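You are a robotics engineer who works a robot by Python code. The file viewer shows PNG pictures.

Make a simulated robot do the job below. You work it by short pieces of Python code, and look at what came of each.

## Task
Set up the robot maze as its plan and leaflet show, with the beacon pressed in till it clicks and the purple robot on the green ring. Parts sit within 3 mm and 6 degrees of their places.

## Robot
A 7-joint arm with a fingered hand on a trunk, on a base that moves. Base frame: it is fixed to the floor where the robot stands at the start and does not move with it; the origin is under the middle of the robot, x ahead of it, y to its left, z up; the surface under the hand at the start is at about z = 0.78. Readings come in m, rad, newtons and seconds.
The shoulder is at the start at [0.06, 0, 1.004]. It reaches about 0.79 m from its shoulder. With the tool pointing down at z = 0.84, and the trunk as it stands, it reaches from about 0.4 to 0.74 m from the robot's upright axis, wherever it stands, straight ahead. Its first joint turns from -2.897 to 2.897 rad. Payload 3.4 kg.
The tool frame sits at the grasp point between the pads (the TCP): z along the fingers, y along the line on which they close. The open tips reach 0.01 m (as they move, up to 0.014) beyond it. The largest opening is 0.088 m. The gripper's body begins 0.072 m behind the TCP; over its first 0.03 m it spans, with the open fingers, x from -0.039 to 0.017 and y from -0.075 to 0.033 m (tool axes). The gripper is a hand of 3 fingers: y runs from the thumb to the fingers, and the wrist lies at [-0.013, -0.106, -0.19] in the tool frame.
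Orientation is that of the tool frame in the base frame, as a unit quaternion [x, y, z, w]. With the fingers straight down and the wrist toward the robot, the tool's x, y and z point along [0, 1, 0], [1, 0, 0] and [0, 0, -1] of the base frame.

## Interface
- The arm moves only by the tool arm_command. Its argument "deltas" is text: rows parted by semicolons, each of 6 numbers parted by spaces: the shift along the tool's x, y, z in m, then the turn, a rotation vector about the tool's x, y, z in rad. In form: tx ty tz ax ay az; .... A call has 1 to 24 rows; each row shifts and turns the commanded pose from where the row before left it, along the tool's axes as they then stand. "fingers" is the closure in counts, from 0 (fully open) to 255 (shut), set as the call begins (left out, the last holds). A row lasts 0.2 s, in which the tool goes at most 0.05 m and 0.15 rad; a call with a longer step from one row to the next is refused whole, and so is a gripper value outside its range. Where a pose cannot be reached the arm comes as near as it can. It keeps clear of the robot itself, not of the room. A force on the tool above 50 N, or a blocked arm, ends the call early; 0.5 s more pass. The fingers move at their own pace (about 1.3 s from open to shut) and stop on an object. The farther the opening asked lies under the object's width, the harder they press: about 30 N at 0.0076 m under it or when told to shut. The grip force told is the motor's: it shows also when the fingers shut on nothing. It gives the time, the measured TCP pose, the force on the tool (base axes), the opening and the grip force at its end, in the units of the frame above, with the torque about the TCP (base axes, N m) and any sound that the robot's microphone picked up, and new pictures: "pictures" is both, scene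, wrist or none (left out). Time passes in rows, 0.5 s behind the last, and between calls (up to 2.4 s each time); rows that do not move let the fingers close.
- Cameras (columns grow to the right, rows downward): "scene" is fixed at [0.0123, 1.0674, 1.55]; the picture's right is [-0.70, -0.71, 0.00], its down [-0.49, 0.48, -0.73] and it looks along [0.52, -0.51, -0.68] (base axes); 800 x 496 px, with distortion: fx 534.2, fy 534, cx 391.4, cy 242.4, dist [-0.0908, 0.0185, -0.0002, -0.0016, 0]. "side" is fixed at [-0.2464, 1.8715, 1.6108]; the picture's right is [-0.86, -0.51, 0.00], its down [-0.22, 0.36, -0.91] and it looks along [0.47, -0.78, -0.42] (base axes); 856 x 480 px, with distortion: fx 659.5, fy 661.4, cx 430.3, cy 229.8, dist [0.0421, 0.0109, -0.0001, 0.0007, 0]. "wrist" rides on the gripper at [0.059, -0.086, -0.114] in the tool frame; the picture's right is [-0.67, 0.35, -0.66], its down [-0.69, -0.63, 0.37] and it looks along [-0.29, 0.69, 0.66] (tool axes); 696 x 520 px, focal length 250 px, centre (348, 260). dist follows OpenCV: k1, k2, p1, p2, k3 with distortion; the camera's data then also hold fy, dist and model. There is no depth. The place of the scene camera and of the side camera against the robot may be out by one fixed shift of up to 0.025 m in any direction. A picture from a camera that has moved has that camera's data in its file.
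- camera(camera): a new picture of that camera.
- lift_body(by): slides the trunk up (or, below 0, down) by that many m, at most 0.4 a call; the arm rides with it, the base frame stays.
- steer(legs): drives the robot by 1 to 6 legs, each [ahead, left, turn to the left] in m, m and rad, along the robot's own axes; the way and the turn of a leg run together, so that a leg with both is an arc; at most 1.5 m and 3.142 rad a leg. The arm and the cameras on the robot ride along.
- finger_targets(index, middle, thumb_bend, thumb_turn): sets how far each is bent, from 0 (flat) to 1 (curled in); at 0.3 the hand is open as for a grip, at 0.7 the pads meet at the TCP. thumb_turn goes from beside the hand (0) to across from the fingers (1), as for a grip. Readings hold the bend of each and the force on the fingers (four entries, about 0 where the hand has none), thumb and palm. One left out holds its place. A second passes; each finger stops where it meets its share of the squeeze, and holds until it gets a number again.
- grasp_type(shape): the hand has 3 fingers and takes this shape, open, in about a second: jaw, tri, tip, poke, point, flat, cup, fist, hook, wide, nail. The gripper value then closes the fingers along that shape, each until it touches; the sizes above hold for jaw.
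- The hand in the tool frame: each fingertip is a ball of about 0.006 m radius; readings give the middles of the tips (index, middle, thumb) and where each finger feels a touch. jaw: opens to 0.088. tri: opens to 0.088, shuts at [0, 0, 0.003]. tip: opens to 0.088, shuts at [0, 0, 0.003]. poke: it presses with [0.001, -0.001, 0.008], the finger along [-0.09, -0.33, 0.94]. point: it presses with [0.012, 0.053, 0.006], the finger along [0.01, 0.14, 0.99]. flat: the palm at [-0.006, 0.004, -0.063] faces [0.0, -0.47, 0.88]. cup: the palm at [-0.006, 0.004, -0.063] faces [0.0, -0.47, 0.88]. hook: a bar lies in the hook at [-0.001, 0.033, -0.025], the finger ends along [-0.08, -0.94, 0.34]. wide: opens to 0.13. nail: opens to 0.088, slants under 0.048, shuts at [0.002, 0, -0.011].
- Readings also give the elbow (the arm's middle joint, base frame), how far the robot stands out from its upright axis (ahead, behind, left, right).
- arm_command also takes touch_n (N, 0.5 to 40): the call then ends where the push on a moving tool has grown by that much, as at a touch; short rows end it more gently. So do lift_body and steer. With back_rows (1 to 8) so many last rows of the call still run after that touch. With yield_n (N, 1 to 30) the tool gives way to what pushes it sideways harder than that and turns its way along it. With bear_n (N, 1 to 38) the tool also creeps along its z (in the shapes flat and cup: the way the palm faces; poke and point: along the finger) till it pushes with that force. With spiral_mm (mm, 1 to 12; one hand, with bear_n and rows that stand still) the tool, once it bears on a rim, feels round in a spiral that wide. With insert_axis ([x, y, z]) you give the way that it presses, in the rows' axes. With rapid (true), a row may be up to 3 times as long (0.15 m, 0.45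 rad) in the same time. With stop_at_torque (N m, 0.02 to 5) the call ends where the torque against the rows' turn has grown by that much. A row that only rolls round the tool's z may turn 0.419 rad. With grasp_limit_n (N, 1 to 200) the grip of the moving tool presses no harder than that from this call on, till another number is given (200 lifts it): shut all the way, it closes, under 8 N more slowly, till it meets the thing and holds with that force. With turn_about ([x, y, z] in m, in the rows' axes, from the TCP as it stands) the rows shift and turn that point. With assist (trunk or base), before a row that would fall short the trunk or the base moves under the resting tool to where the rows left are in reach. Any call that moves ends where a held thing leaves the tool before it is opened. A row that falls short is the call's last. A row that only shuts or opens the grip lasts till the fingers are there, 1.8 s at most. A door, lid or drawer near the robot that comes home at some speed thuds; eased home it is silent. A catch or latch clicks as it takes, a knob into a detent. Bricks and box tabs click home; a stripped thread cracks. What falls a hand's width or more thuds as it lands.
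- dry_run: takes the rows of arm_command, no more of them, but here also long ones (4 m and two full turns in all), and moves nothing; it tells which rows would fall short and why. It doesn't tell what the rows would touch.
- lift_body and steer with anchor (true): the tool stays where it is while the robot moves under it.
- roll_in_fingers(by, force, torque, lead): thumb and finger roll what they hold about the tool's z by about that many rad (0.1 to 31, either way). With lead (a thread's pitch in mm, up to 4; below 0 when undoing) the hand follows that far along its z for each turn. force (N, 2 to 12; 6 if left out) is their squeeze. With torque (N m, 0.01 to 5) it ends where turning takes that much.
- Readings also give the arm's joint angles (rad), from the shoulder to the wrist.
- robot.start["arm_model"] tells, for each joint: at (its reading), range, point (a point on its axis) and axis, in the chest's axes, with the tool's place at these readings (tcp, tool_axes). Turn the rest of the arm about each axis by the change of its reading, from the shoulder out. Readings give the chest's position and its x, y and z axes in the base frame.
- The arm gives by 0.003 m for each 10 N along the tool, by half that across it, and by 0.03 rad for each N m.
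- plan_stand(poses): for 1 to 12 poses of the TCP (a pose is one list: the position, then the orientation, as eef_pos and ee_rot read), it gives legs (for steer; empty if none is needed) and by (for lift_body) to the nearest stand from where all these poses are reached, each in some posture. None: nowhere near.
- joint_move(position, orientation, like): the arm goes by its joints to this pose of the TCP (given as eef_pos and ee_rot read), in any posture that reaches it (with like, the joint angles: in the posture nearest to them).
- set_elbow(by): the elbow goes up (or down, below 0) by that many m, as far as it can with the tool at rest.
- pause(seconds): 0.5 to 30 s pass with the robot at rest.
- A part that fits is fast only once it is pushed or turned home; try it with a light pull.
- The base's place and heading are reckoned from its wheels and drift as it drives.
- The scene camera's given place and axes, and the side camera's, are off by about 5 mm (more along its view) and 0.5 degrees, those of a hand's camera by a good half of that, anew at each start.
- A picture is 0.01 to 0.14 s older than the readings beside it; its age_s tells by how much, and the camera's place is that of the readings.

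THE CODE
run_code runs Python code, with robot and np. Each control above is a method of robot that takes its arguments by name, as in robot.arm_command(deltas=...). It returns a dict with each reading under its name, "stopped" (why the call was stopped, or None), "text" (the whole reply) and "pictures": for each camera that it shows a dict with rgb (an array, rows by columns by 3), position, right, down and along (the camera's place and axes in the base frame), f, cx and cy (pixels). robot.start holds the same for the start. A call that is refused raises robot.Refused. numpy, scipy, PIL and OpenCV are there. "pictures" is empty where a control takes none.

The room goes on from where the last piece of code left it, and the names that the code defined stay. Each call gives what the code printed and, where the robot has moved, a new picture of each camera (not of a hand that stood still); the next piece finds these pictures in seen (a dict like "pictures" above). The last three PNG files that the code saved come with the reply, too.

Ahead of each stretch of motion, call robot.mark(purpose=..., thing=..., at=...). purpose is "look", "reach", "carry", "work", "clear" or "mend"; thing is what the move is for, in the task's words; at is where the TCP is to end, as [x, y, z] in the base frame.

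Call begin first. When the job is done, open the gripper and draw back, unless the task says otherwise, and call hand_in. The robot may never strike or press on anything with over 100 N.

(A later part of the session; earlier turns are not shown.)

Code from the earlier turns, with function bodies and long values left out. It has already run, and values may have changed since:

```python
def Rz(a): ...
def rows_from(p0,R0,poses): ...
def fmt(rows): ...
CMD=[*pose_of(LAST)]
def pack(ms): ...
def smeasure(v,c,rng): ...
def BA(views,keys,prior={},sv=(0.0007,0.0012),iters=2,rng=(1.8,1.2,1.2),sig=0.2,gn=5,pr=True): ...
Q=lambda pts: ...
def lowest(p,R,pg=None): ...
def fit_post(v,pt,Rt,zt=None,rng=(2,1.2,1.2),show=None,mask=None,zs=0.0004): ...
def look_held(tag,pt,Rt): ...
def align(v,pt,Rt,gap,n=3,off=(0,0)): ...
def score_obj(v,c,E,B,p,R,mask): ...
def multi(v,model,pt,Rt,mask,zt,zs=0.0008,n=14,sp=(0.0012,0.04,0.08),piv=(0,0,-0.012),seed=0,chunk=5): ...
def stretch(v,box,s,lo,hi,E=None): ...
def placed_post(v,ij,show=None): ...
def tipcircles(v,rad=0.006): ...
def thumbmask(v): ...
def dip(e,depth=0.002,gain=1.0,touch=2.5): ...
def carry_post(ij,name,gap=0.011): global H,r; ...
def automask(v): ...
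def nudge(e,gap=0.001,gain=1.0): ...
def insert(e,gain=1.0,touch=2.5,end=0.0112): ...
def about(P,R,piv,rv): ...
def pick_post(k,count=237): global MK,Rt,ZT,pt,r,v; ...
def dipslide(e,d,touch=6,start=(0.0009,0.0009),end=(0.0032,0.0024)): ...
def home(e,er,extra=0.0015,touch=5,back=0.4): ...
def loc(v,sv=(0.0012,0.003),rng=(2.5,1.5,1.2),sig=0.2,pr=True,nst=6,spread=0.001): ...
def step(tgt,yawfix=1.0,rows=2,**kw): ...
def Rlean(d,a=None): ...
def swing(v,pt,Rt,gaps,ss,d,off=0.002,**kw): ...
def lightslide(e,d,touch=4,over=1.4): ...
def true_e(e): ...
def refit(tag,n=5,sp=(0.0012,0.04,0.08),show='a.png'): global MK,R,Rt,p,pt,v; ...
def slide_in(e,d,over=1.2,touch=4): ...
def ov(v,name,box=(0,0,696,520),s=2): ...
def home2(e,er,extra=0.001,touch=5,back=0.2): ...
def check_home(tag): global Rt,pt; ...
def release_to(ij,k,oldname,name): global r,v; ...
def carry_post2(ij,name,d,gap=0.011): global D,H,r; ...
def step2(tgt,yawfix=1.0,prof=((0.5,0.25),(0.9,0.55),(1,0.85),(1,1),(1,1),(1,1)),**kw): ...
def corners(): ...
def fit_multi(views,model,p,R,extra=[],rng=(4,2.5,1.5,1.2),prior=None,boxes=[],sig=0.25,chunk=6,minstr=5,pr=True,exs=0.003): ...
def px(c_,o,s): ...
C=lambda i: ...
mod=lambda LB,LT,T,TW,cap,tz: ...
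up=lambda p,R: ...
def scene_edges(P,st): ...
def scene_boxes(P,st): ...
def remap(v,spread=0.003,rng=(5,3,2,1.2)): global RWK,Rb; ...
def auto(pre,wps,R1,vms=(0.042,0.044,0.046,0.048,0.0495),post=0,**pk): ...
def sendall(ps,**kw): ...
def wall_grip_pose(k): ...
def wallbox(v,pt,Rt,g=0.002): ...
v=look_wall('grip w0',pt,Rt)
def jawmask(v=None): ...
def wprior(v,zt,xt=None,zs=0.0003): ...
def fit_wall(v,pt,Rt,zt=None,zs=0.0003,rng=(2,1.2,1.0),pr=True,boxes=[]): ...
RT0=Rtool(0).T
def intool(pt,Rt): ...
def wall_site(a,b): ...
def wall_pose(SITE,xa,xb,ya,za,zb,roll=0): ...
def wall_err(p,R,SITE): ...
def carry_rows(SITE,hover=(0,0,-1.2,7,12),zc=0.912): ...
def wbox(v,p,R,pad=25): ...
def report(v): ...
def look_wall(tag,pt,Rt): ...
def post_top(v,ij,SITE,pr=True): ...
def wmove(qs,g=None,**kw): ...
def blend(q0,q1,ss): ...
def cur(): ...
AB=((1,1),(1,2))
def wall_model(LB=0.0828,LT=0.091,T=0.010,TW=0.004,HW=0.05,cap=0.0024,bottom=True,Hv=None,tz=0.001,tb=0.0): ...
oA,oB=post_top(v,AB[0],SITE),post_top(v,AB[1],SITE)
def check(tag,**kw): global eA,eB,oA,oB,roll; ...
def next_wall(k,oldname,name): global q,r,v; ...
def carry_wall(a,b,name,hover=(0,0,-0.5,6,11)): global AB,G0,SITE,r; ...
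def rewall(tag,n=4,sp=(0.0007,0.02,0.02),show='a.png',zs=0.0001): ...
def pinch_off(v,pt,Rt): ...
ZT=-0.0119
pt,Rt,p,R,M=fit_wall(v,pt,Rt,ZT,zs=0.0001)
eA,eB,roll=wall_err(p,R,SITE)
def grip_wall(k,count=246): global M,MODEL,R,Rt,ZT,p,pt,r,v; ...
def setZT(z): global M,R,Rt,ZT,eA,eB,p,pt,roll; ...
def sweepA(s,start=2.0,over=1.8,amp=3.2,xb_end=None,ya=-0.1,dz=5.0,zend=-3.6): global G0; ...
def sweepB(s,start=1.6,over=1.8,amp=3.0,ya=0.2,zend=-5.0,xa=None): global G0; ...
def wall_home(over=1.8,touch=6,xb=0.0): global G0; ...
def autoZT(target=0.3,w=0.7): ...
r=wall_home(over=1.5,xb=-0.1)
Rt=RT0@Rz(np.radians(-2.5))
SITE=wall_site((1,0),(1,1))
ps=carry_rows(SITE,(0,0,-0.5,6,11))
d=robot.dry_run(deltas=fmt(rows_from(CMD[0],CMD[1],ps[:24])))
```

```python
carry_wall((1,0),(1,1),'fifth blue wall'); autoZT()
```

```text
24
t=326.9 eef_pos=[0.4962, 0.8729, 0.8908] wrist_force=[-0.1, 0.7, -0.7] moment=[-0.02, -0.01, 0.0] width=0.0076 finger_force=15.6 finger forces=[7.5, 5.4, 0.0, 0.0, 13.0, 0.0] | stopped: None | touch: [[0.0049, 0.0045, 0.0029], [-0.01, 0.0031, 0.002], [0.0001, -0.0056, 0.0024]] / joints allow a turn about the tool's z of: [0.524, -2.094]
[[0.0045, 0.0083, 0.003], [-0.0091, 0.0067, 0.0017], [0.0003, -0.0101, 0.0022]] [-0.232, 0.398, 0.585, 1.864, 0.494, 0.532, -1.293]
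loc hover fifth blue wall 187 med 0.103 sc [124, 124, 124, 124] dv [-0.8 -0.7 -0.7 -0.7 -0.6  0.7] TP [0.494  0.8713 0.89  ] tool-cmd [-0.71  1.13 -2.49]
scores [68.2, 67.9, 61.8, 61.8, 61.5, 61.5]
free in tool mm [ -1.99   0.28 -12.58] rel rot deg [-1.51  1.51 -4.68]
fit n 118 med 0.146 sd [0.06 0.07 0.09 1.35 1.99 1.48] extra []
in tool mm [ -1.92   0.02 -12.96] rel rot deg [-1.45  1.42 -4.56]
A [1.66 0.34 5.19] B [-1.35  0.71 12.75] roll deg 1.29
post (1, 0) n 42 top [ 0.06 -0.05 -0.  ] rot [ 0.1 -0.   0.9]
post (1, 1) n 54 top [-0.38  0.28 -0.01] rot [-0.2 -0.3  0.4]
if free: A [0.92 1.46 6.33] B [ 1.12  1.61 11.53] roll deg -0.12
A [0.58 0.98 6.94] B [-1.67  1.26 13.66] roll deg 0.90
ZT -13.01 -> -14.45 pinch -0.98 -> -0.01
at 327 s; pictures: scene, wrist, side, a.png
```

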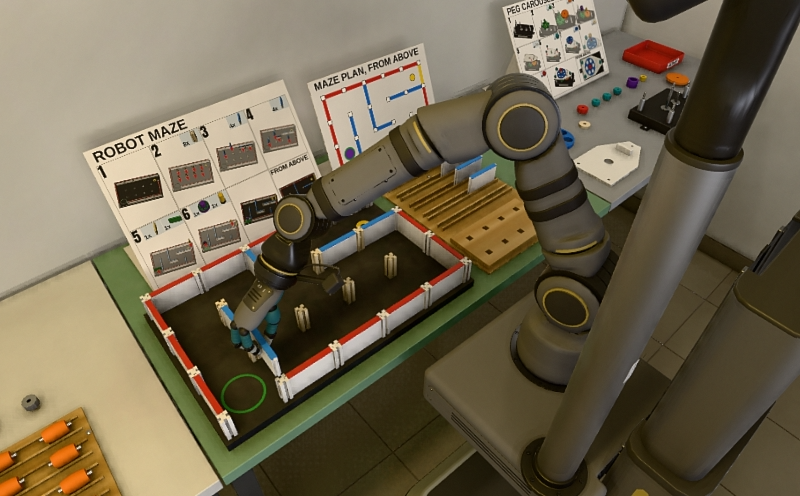

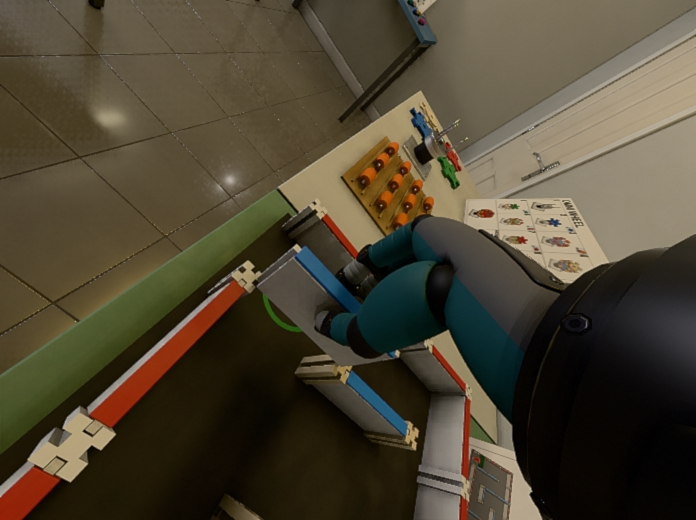

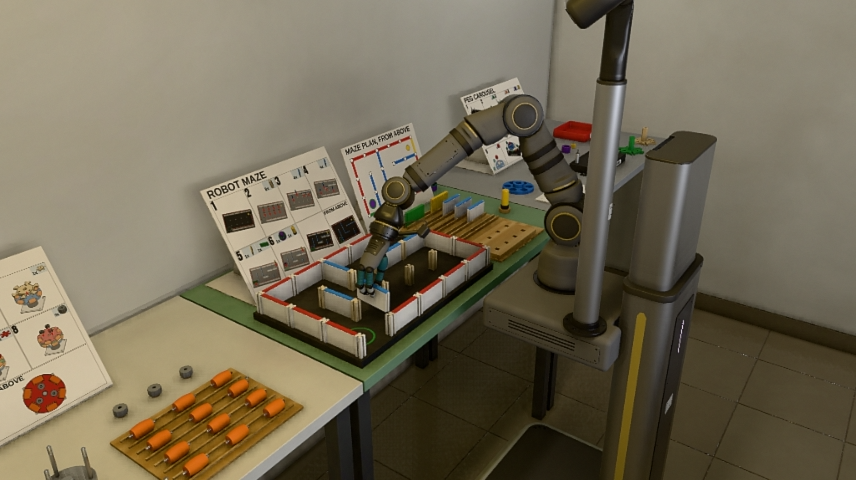

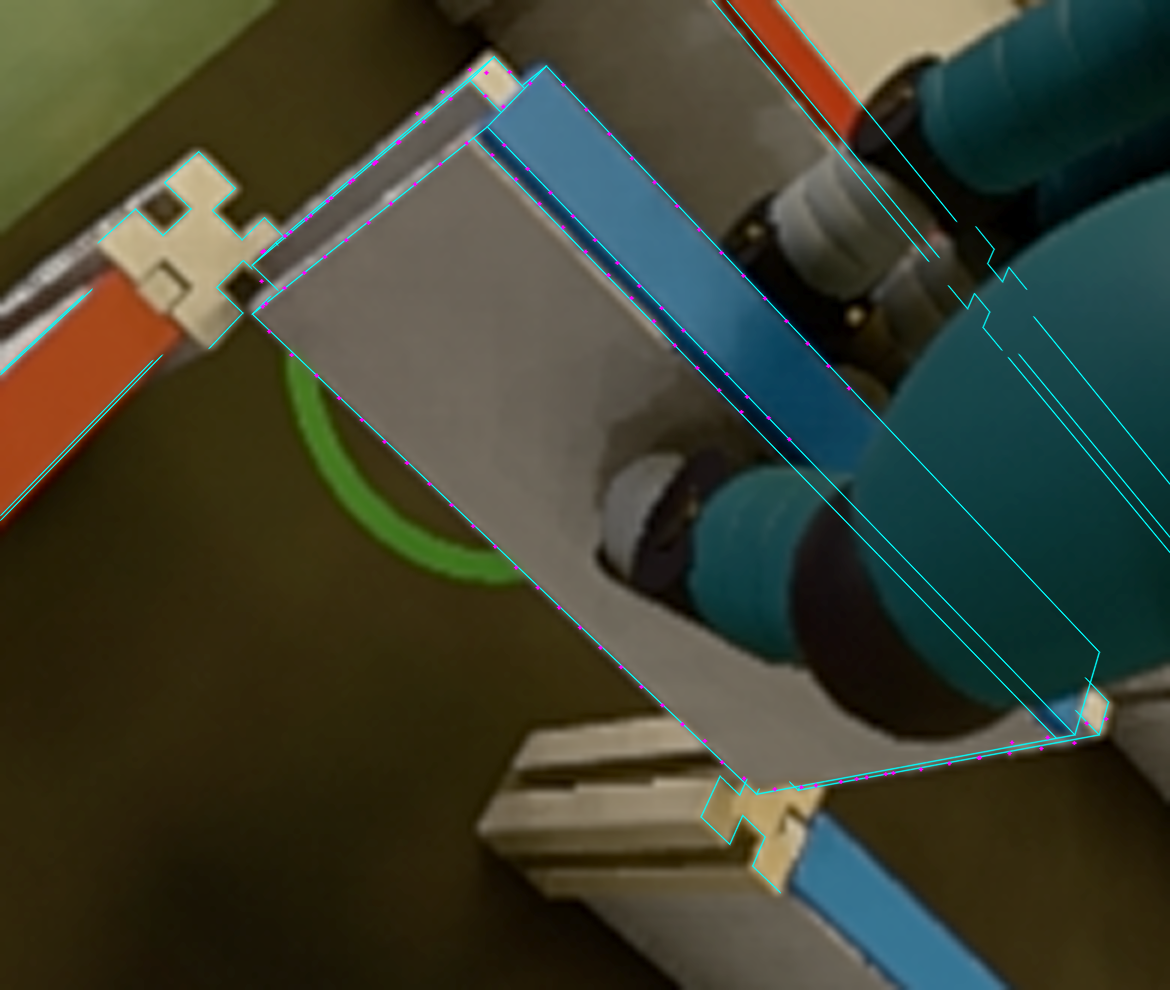

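```python
import inspect
print(cur(),ZT,AB)
```

```text
(np.float64(0.5758014408348213), np.float64(-1.6667946993887388), np.float64(0.9776021908083493), np.float64(6.936899205578384), np.float64(13.664664198070442), np.float64(0.01577206334746275)) -0.014450668445930617 ((1, 0), (1, 1))
at 327 s; pictures: none, as the robot has not moved
```

```python
check('hover w4 again',n=6,sp=(0.001,0.02,0.04)); print(oA,oB,pinch_off(v,pt,Rt))
```

```text
loc hover w4 again 187 med 0.101 sc [125, 125, 125, 125] dv [-0.8 -0.7 -0.7 -0.7 -0.6  0.7] TP [0.494  0.8713 0.89  ] tool-cmd [-0.71  1.13 -2.49]
scores [66.6, 63.3, 63.3, 63.1, 63.1, 63.1]
free in tool mm [ -2.     0.29 -12.56] rel rot deg [-1.51  1.51 -4.69]
fit n 122 med 0.186 sd [0.07 0.07 0.09 1.37 2.26 1.65] extra []
in tool mm [ -1.78  -0.99 -14.34] rel rot deg [-0.95  1.04 -4.06]
A [0.58 0.98 6.92] B [-1.67  1.26 13.67] roll deg 0.91
post (1, 0) n 42 top [ 0.06 -0.04 -0.  ] rot [ 0.1 -0.   0.8]
post (1, 1) n 55 top [-0.38  0.28 -0.01] rot [-0.2 -0.3  0.3]
if free: A [0.92 1.46 6.32] B [ 1.13  1.61 11.53] roll deg -0.12
[ 0.0603 -0.045  -0.004 ] [-0.3812  0.2809 -0.0098] -0.01475601468105766
at 327 s; pictures: a.png
```

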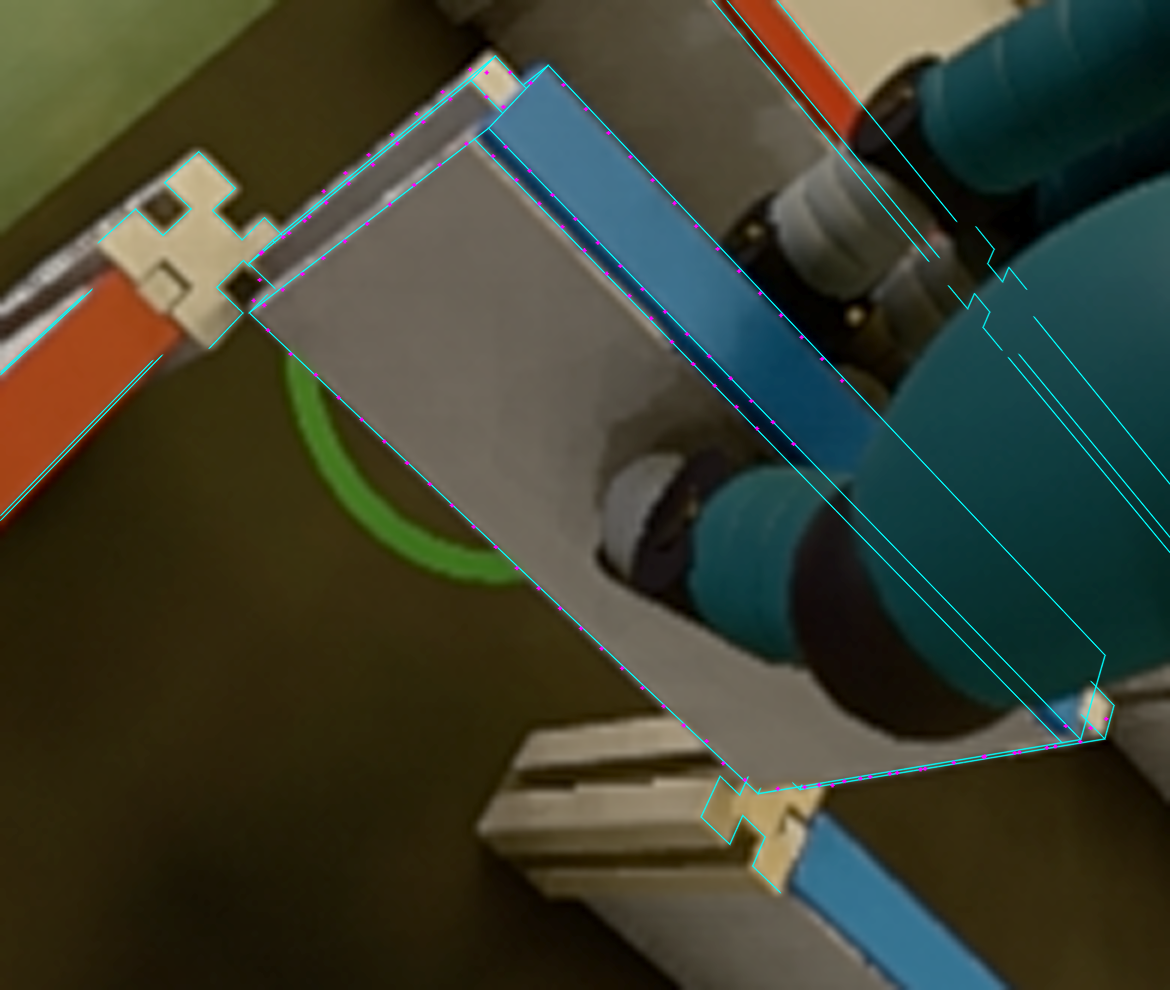

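```python
robot.mark(purpose='work',thing='blue wall (1,0)-(1,1)',at=(SITE[0]-[0,0,0.012]).tolist())
r=sweepA(+1,start=2.0,amp=2.4,over=1.8,ya=-0.2)
check('A w4',n=6,sp=(0.001,0.02,0.04))
```

```text
t=329.5 eef_pos=[0.499, 0.8711, 0.8813] wrist_force=[3.3, 0.1, 2.2] moment=[0.0, 0.05, -0.03] width=0.0074 finger_force=15.9 finger forces=[8.3, 5.3, 0.1, 0.0, 13.3, 0.0] | stopped: None | mean force: [2.39, 0.51, 1.77] / touch: [[0.0056, 0.0039, 0.0029], [-0.0102, 0.0038, 0.0036], [-0.0013, -0.0057, 0.002]] / joints allow a turn about the tool's z of: [0.524, -1.92]
loc A w4 195 med 0.085 sc [135, 135, 135, 135] dv [-1.3  0.   0.6 -0.4  1.   1.7] TP [0.4963 0.8699 0.8807] tool-cmd [-0.23 -0.85 -0.5 ]
scores [67.5, 66.4, 60.0, 59.8, 59.4, 54.9]
free in tool mm [ -3.57   0.13 -13.46] rel rot deg [ 2.19  1.78 -2.39]
fit n 115 med 0.129 sd [0.05 0.08 0.09 1.39 1.93 1.45] extra []
in tool mm [ -3.45  -0.44 -14.33] rel rot deg [ 2.43  1.61 -2.02]
A [-3.24  0.4   1.1 ] B [0.61 0.48 0.67] roll deg 1.10
post (1, 0) n 42 top [-0.01 -0.06 -0.  ] rot [-0.  -0.1 -0.1]
post (1, 1) n 51 top [-0.4   0.4  -0.01] rot [-0.3 -0.4  0.7]
if free: A [-1.67 -0.78 -1.55] B [-1.03 -0.65  3.33] roll deg 0.34
at 330 s; pictures: scene, wrist, side, a.png
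```

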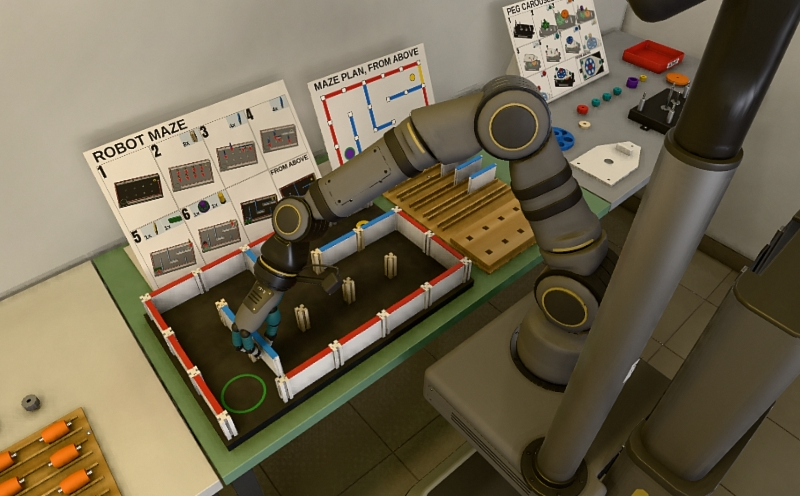

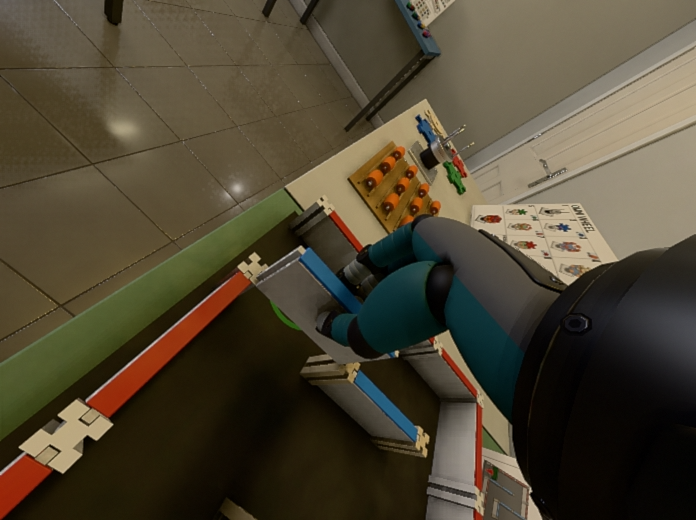

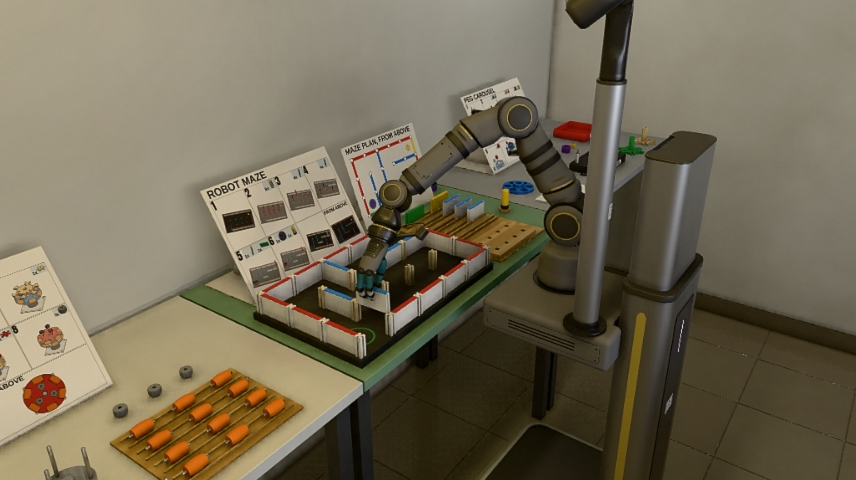

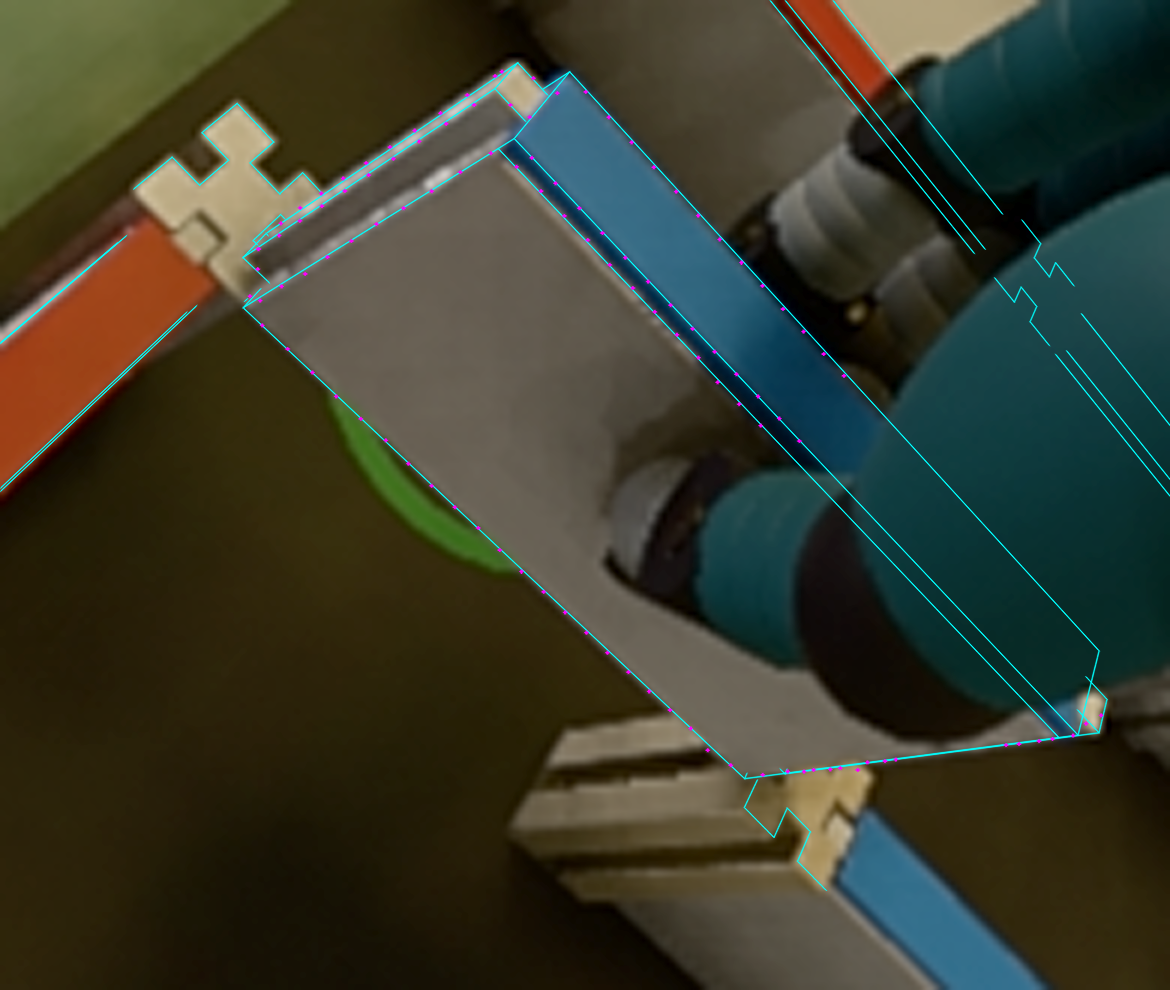

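```python
setZT(-0.0134); print(pinch_off(v,pt,Rt))
robot.mark(purpose='mend',thing='blue wall (1,0)-(1,1)',at=(SITE[0]-[0,0,0.012]).tolist())
G0=(pt.copy(),Rt.copy())
r=wmove(blend(cur(),(-1.6,-1.0,-1.2,1.5,7.0,0.01),[(.2,.2,.6,.7,.5,.3),(.8,.8,1,1,1,.8),1,1]))
check('re w4',n=6,sp=(0.001,0.02,0.04))
```

```text
A [-2.44  0.09 -0.01] B [ 0.79  0.14 -0.03] roll deg 1.27
-0.8586449998663875
t=330.6 eef_pos=[0.4972, 0.8713, 0.8858] wrist_force=[-0.1, 0.1, 0.4] moment=[0.0, 0.02, 0.0] width=0.0074 finger_force=16.1 finger forces=[7.4, 5.6, 0.1, 0.0, 13.4, 0.1] | stopped: None | touch: [[0.0048, 0.0037, 0.0029], [-0.0097, 0.0041, 0.0029], [-0.0005, -0.0058, 0.002]] / joints allow a turn about the tool's z of: [0.524, -2.443]
loc re w4 182 med 0.092 sc [121, 121, 121, 121] dv [-1.  -1.  -0.5 -0.3  2.1  0.4] TP [0.4952 0.8699 0.8845] tool-cmd [-0.5  -0.14 -0.7 ]
scores [66.9, 66.9, 66.9, 59.2, 55.7, 55.7]
free in tool mm [ -2.83   0.31 -13.11] rel rot deg [ 0.74  2.24 -1.61]
fit n 111 med 0.104 sd [0.05 0.07 0.09 1.27 1.88 1.35] extra []
in tool mm [ -2.79   0.12 -13.38] rel rot deg [ 0.86  2.17 -1.49]
A [-2.38 -1.37  0.19] B [ 0.2  -1.01  7.89] roll deg 1.10
post (1, 0) n 48 top [ 0.04 -0.06 -0.01] rot [0.  0.  0.6]
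post (1, 1) n 56 top [-0.36  0.21 -0.02] rot [-0.1 -0.4  0.4]
if free: A [-1.29 -0.93  1.25] B [-0.16 -0.75  6.87] roll deg 0.77
at 331 s; pictures: scene, wrist, side, a.png
```

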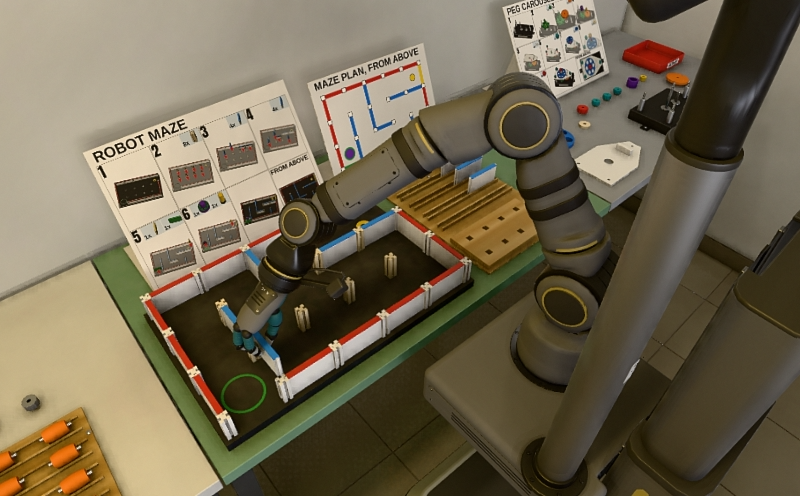

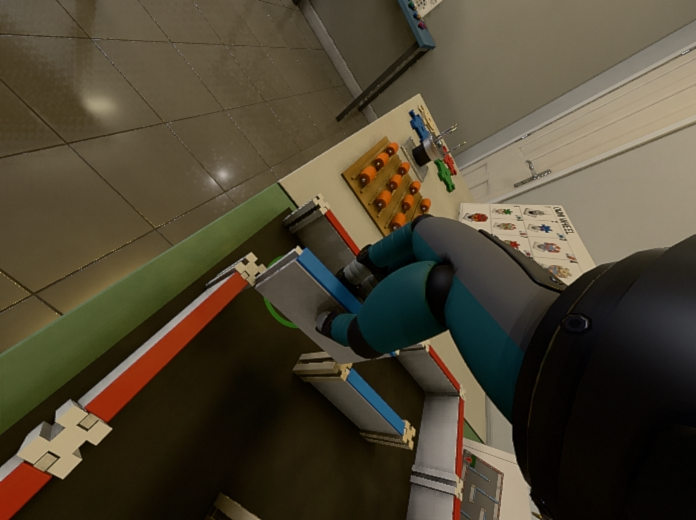

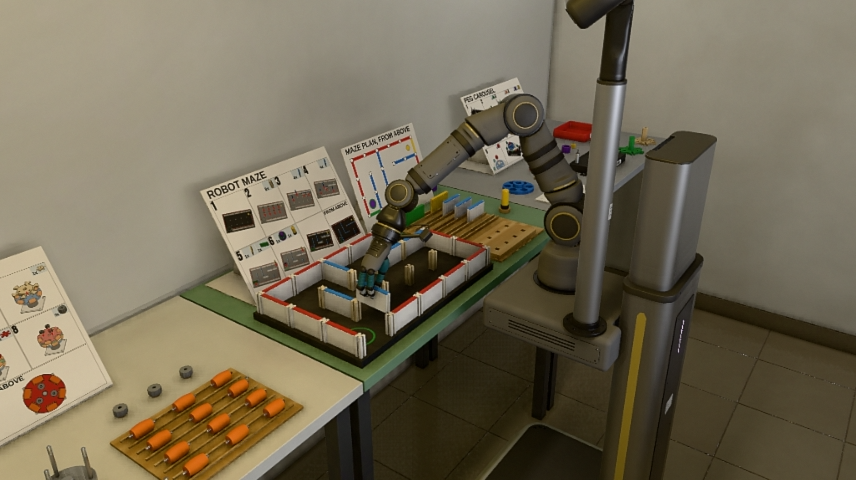

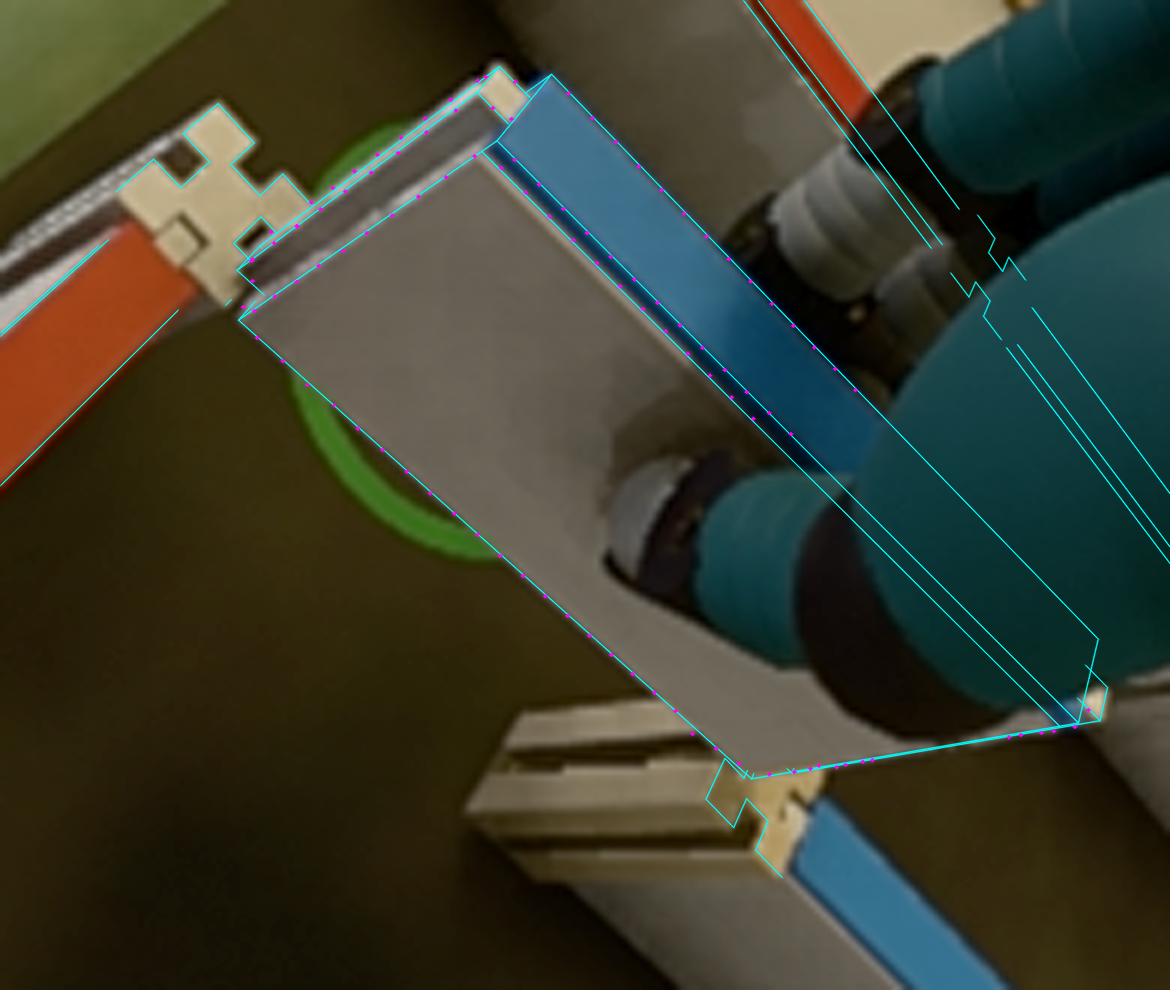

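```python
robot.mark(purpose='work',thing='blue wall (1,0)-(1,1)',at=(SITE[0]-[0,0,0.012]).tolist())
G0=(pt.copy(),Rt.copy())
qs=[(-1.6,0.4,-1.4,-0.6,6.5,roll),(-0.6,0.6,-1.4,-0.9,6.0,roll),(0.5,0.9,-1.4,-1.0,5.8,roll),(1.6,1.2,-1.4,-1.0,5.8,roll),(2.8,1.5,-1.4,-1.1,5.6,roll),(2.8,1.5,-1.3,-1.4,5.3,roll),(1.4,1.1,-1.0,-2.4,4.0,roll*.8),(0.3,0.6,-0.6,-3.4,2.8,roll*.6)]
r=wmove(qs+[qs[-1]]*2,touch_n=5)
check('A2 w4',n=6,sp=(0.001,0.02,0.04))
```

```text
t=332.7 eef_pos=[0.4981, 0.8726, 0.8808] wrist_force=[0.2, 0.5, -0.2] moment=[0.04, 0.01, -0.01] width=0.0072 finger_force=15.4 finger forces=[8.0, 6.0, 0.1, 0.0, 14.0, 0.1] | stopped: None | mean force: [-0.01, -0.17, -0.64] / touch: [[0.0052, 0.004, 0.003], [-0.0101, 0.0039, 0.0029], [0.0003, -0.0059, 0.0021]] / joints allow a turn about the tool's z of: [0.524, -2.443]
loc A2 w4 174 med 0.106 sc [113, 113, 113, 113] dv [-0.6 -1.1 -1.3 -0.9  1.5  2. ] TP [0.4959 0.8711 0.8804] tool-cmd [ 0.23 -0.23 -0.58]
scores [61.9, 61.7, 61.7, 56.3, 56.3, 56.0]
free in tool mm [ -2.53   0.02 -13.09] rel rot deg [-0.23  2.09 -2.55]
fit n 115 med 0.137 sd [0.05 0.08 0.09 1.37 1.98 1.44] extra []
in tool mm [ -2.5   -0.2  -13.38] rel rot deg [-0.06  2.   -2.42]
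A [ 1.13 -1.85 -3.96] B [-0.76 -1.51  3.65] roll deg 0.52
post (1, 0) n 48 top [ 0.07 -0.1  -0.01] rot [0.1 0.  0.6]
post (1, 1) n 54 top [-0.36  0.29 -0.01] rot [-0.3 -0.3  0.6]
if free: A [ 0.58 -1.32 -3.28] B [ 0.16 -1.11  2.91] roll deg 0.69
at 333 s; pictures: scene, wrist, side, a.png
```

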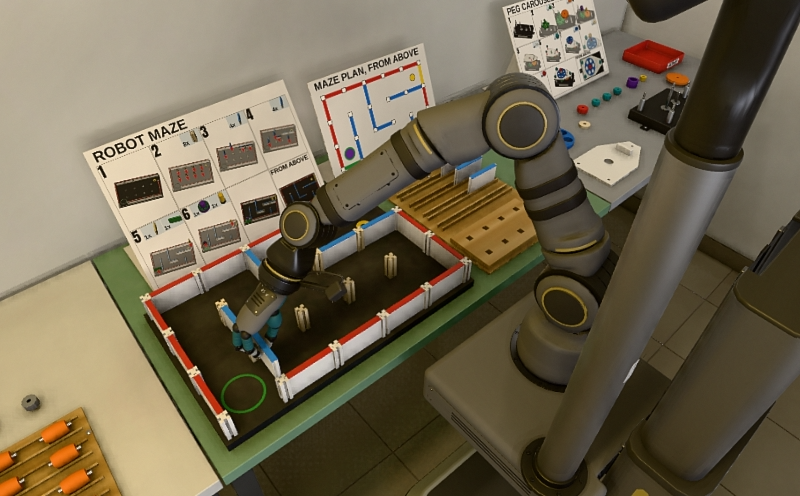

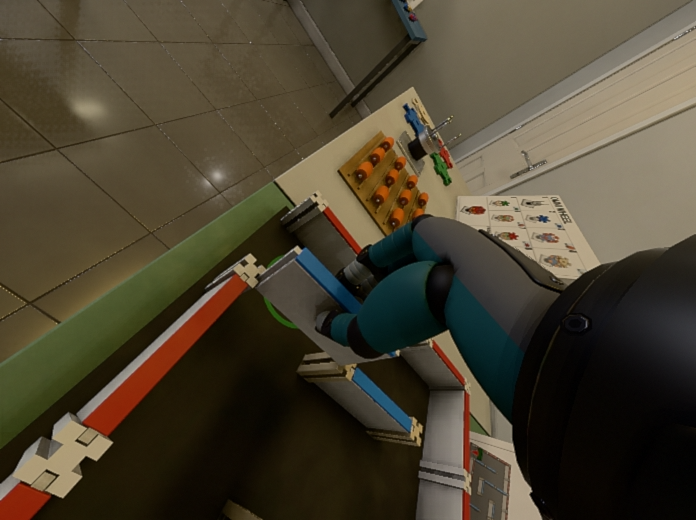

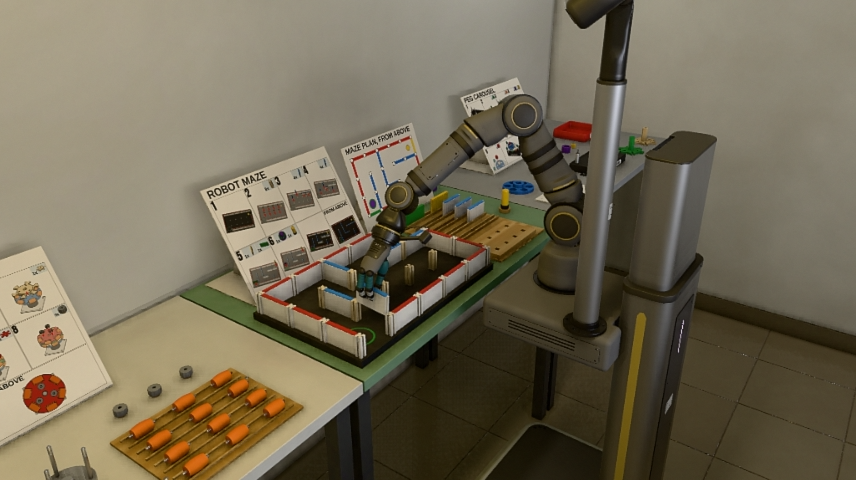

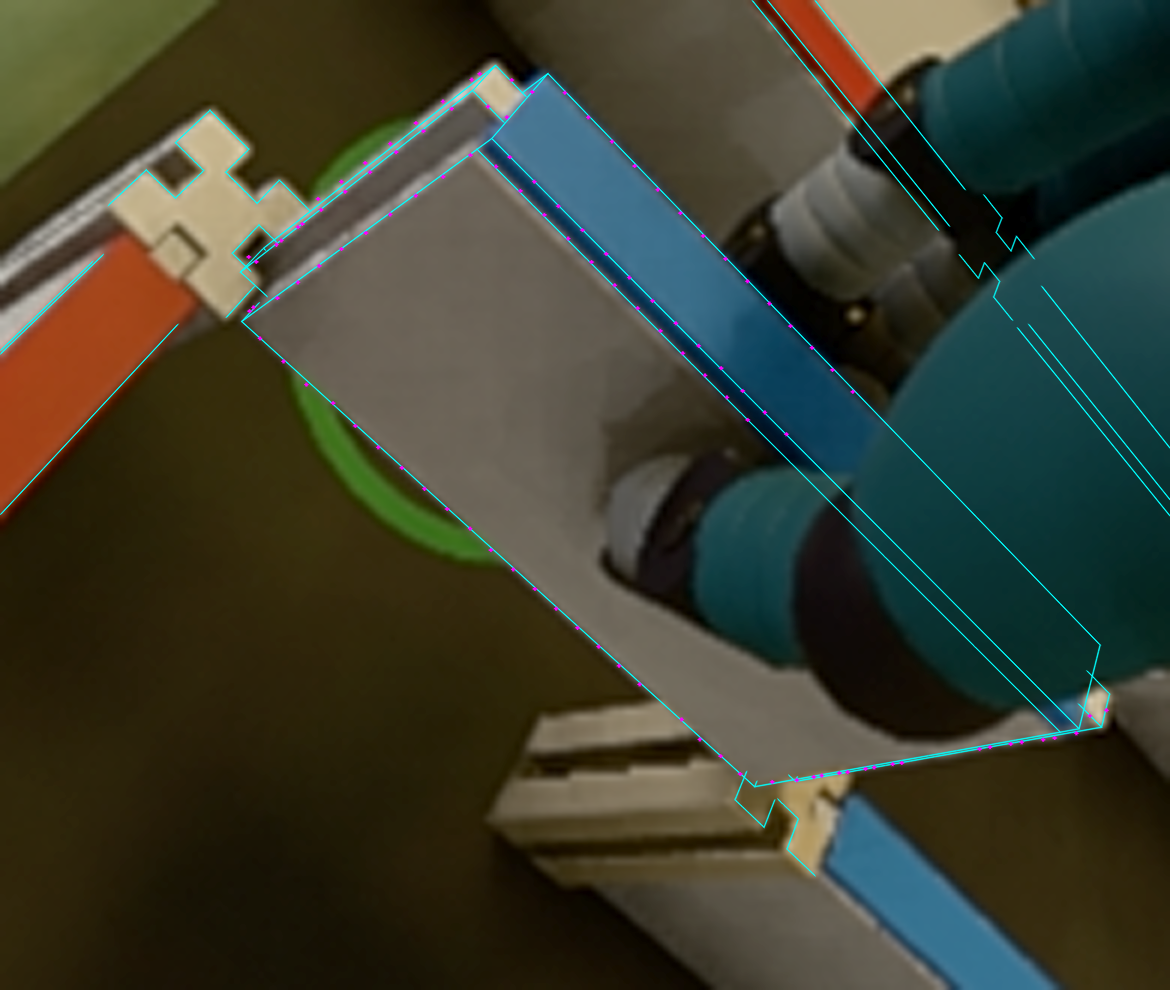

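```python
def sweepB2(s,start=1.6,over=1.6,amp=3.0,ya=0.2,zend=-5.0,xa=0.0,bias=0.0,zpre=2.8):
    global G0
    G0=(pt.copy(),Rt.copy()); ob=oB[0]+bias; xs=ob-s*start; dz=min(eB[2]-eA[2],5.0)
    qs=[((eA[0]+xa)/2,(eB[0]+xs)/2,ya,max(eA[2],zpre-6.5),zpre,roll*0.9)]
    qs+=[(xa,xs,ya,1.2-dz,1.2,roll*0.9),(xa,xs,ya,-0.5-dz,-0.5,roll*0.8),(xa,xs+s*0.2,ya,-over-dz,-over,roll*0.7)]
    n=int(np.ceil((start+amp)/1.3))
    for i in range(1,n+1):
        x=xs+(ob+s*amp-xs)*i/n; qs.append((xa+s*1.0*i/n,x,ya,-over-dz,-over,roll*0.6))
    qs+=[(xa+s*0.5,ob+s*amp*0.5,ya,-over-1.2-dz*0.9,-over-1.2,roll*0.4),(xa,ob+s*0.3,ya*0.5,zend-dz*0.8,zend,roll*0.2)]
    return wmove(qs+[qs[-1]]*2,touch_n=5)
r=sweepB2(+1,start=1.6,amp=2.8,ya=0.3,xa=0.7,bias=0.5)
check('B w4',n=6,sp=(0.001,0.02,0.04))
```

```text
t=335.3 eef_pos=[0.4977, 0.8719, 0.8744] wrist_force=[0.9, 0.0, 0.7] moment=[-0.02, 0.0, 0.03] width=0.0073 finger_force=14.7 finger forces=[7.0, 6.2, 0.2, 0.0, 13.3, 0.0] | stopped: None | mean force: [0.62, -0.22, 0.11] / touch: [[0.004, 0.0033, 0.0027], [-0.0086, 0.004, 0.0026], [0.0004, -0.0067, 0.0023]] / joints allow a turn about the tool's z of: [0.524, -2.443]
loc B w4 177 med 0.100 sc [119, 119, 119, 119] dv [ 0.4 -0.2 -1.1 -0.6  2.5  1. ] TP [0.495  0.8714 0.8738] tool-cmd [-0.14 -0.03 -0.54]
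scores [64.4, 61.8, 59.7, 59.7, 59.6, 59.5]
free in tool mm [ -2.58   0.47 -12.97] rel rot deg [-1.52  3.13 -3.64]
fit n 119 med 0.124 sd [0.05 0.08 0.09 1.4  2.   1.5 ] extra []
in tool mm [ -2.55   0.2  -13.34] rel rot deg [-1.39  3.03 -3.5 ]
A [  1.02  -0.72 -10.02] B [-0.32 -0.5  -3.78] roll deg 1.08
post (1, 0) n 48 top [-0.12  0.43  0.02] rot [-0.3 -0.1 -2.1]
post (1, 1) n 54 top [-0.36  0.38 -0.01] rot [-0.4 -0.3  0.5]
if free: A [ 0.59  0.47 -9.02] B [ 0.98  0.57 -4.88] roll deg 0.07
at 335 s; pictures: scene, wrist, side, a.png
```

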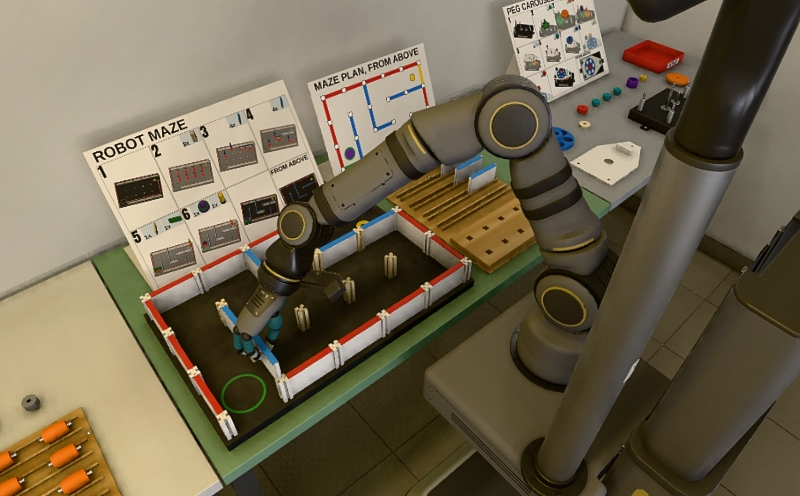

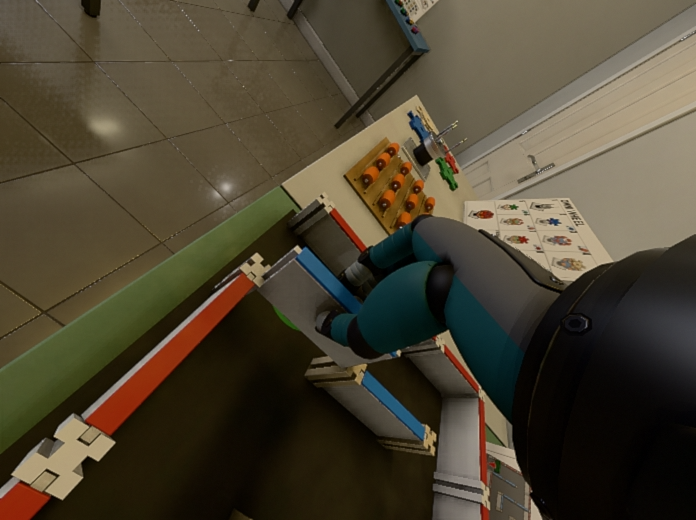

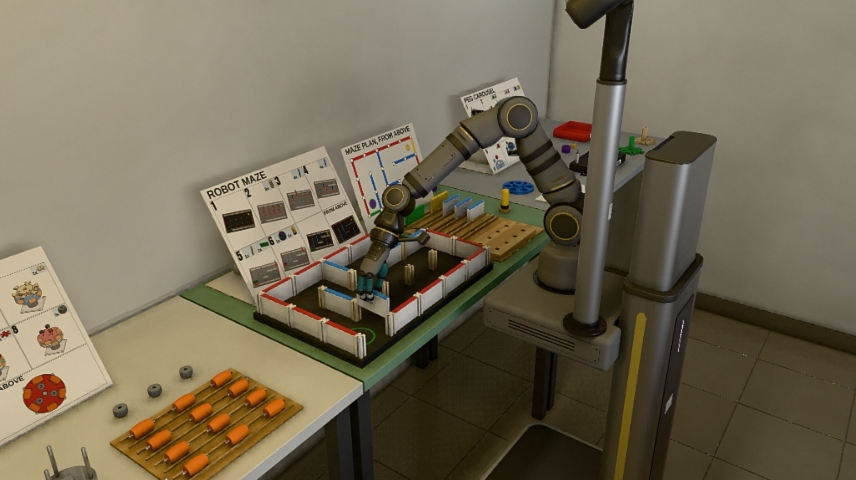

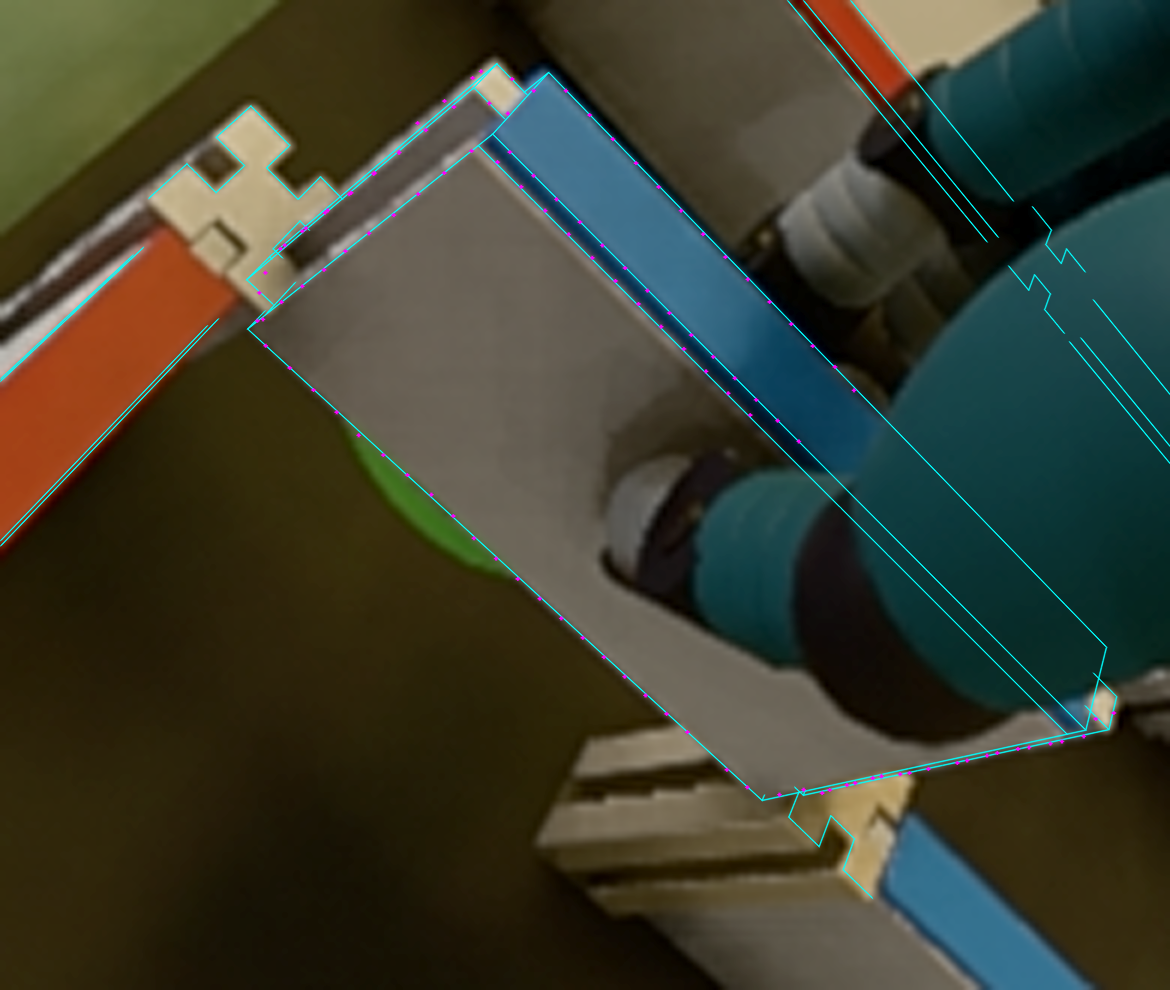

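```python
r=wall_home(over=1.5,xb=0.4)
check('home w4',n=6,sp=(0.001,0.02,0.04))
```

```text
t=337.9 eef_pos=[0.4995, 0.8715, 0.8319] wrist_force=[1.6, 1.3, 3.9] moment=[-0.03, -0.01, -0.01] width=0.0073 finger_force=15.3 finger forces=[7.9, 6.6, 0.0, 0.0, 13.6, 0.0] | stopped: None | mean force: [1.07, 0.89, 1.84] / touch: [[0.0041, 0.004, 0.0023], [-0.0092, 0.0038, 0.0025], [-0.0012, -0.0061, 0.0021]] / joints allow a turn about the tool's z of: [0.698, -2.443]
loc home w4 148 med 0.053 sc [120, 120, 120, 120] dv [-0.2 -0.2 -1.5 -1.9  2.1  0.6] TP [0.4965 0.8703 0.8322] tool-cmd [-0.43 -0.41  0.14]
scores [46.6, 41.4, 41.4, 41.3, 41.3, 32.8]
free in tool mm [ -2.92   0.52 -13.57] rel rot deg [-5.64  2.72 -6.63]
fit n 106 med 0.157 sd [0.09 0.08 0.08 1.87 2.65 2.31] extra []
in tool mm [ -2.94   0.63 -13.43] rel rot deg [-5.67  2.76 -6.68]
A [  3.4   -3.87 -51.83] B [ -2.28  -3.46 -45.38] roll deg -0.15
post (1, 0) n 52 top [-0.06 -0.03  0.04] rot [ 0.8 -0.1  0.6]
post (1, 1) n 52 top [-0.67  0.14 -0.  ] rot [-0.3 -0.6 -0.1]
if free: A [  0.18   0.21 -48.76] B [ -0.3    0.21 -48.89] roll deg 0.06
at 338 s; pictures: scene, wrist, side, a.png
```

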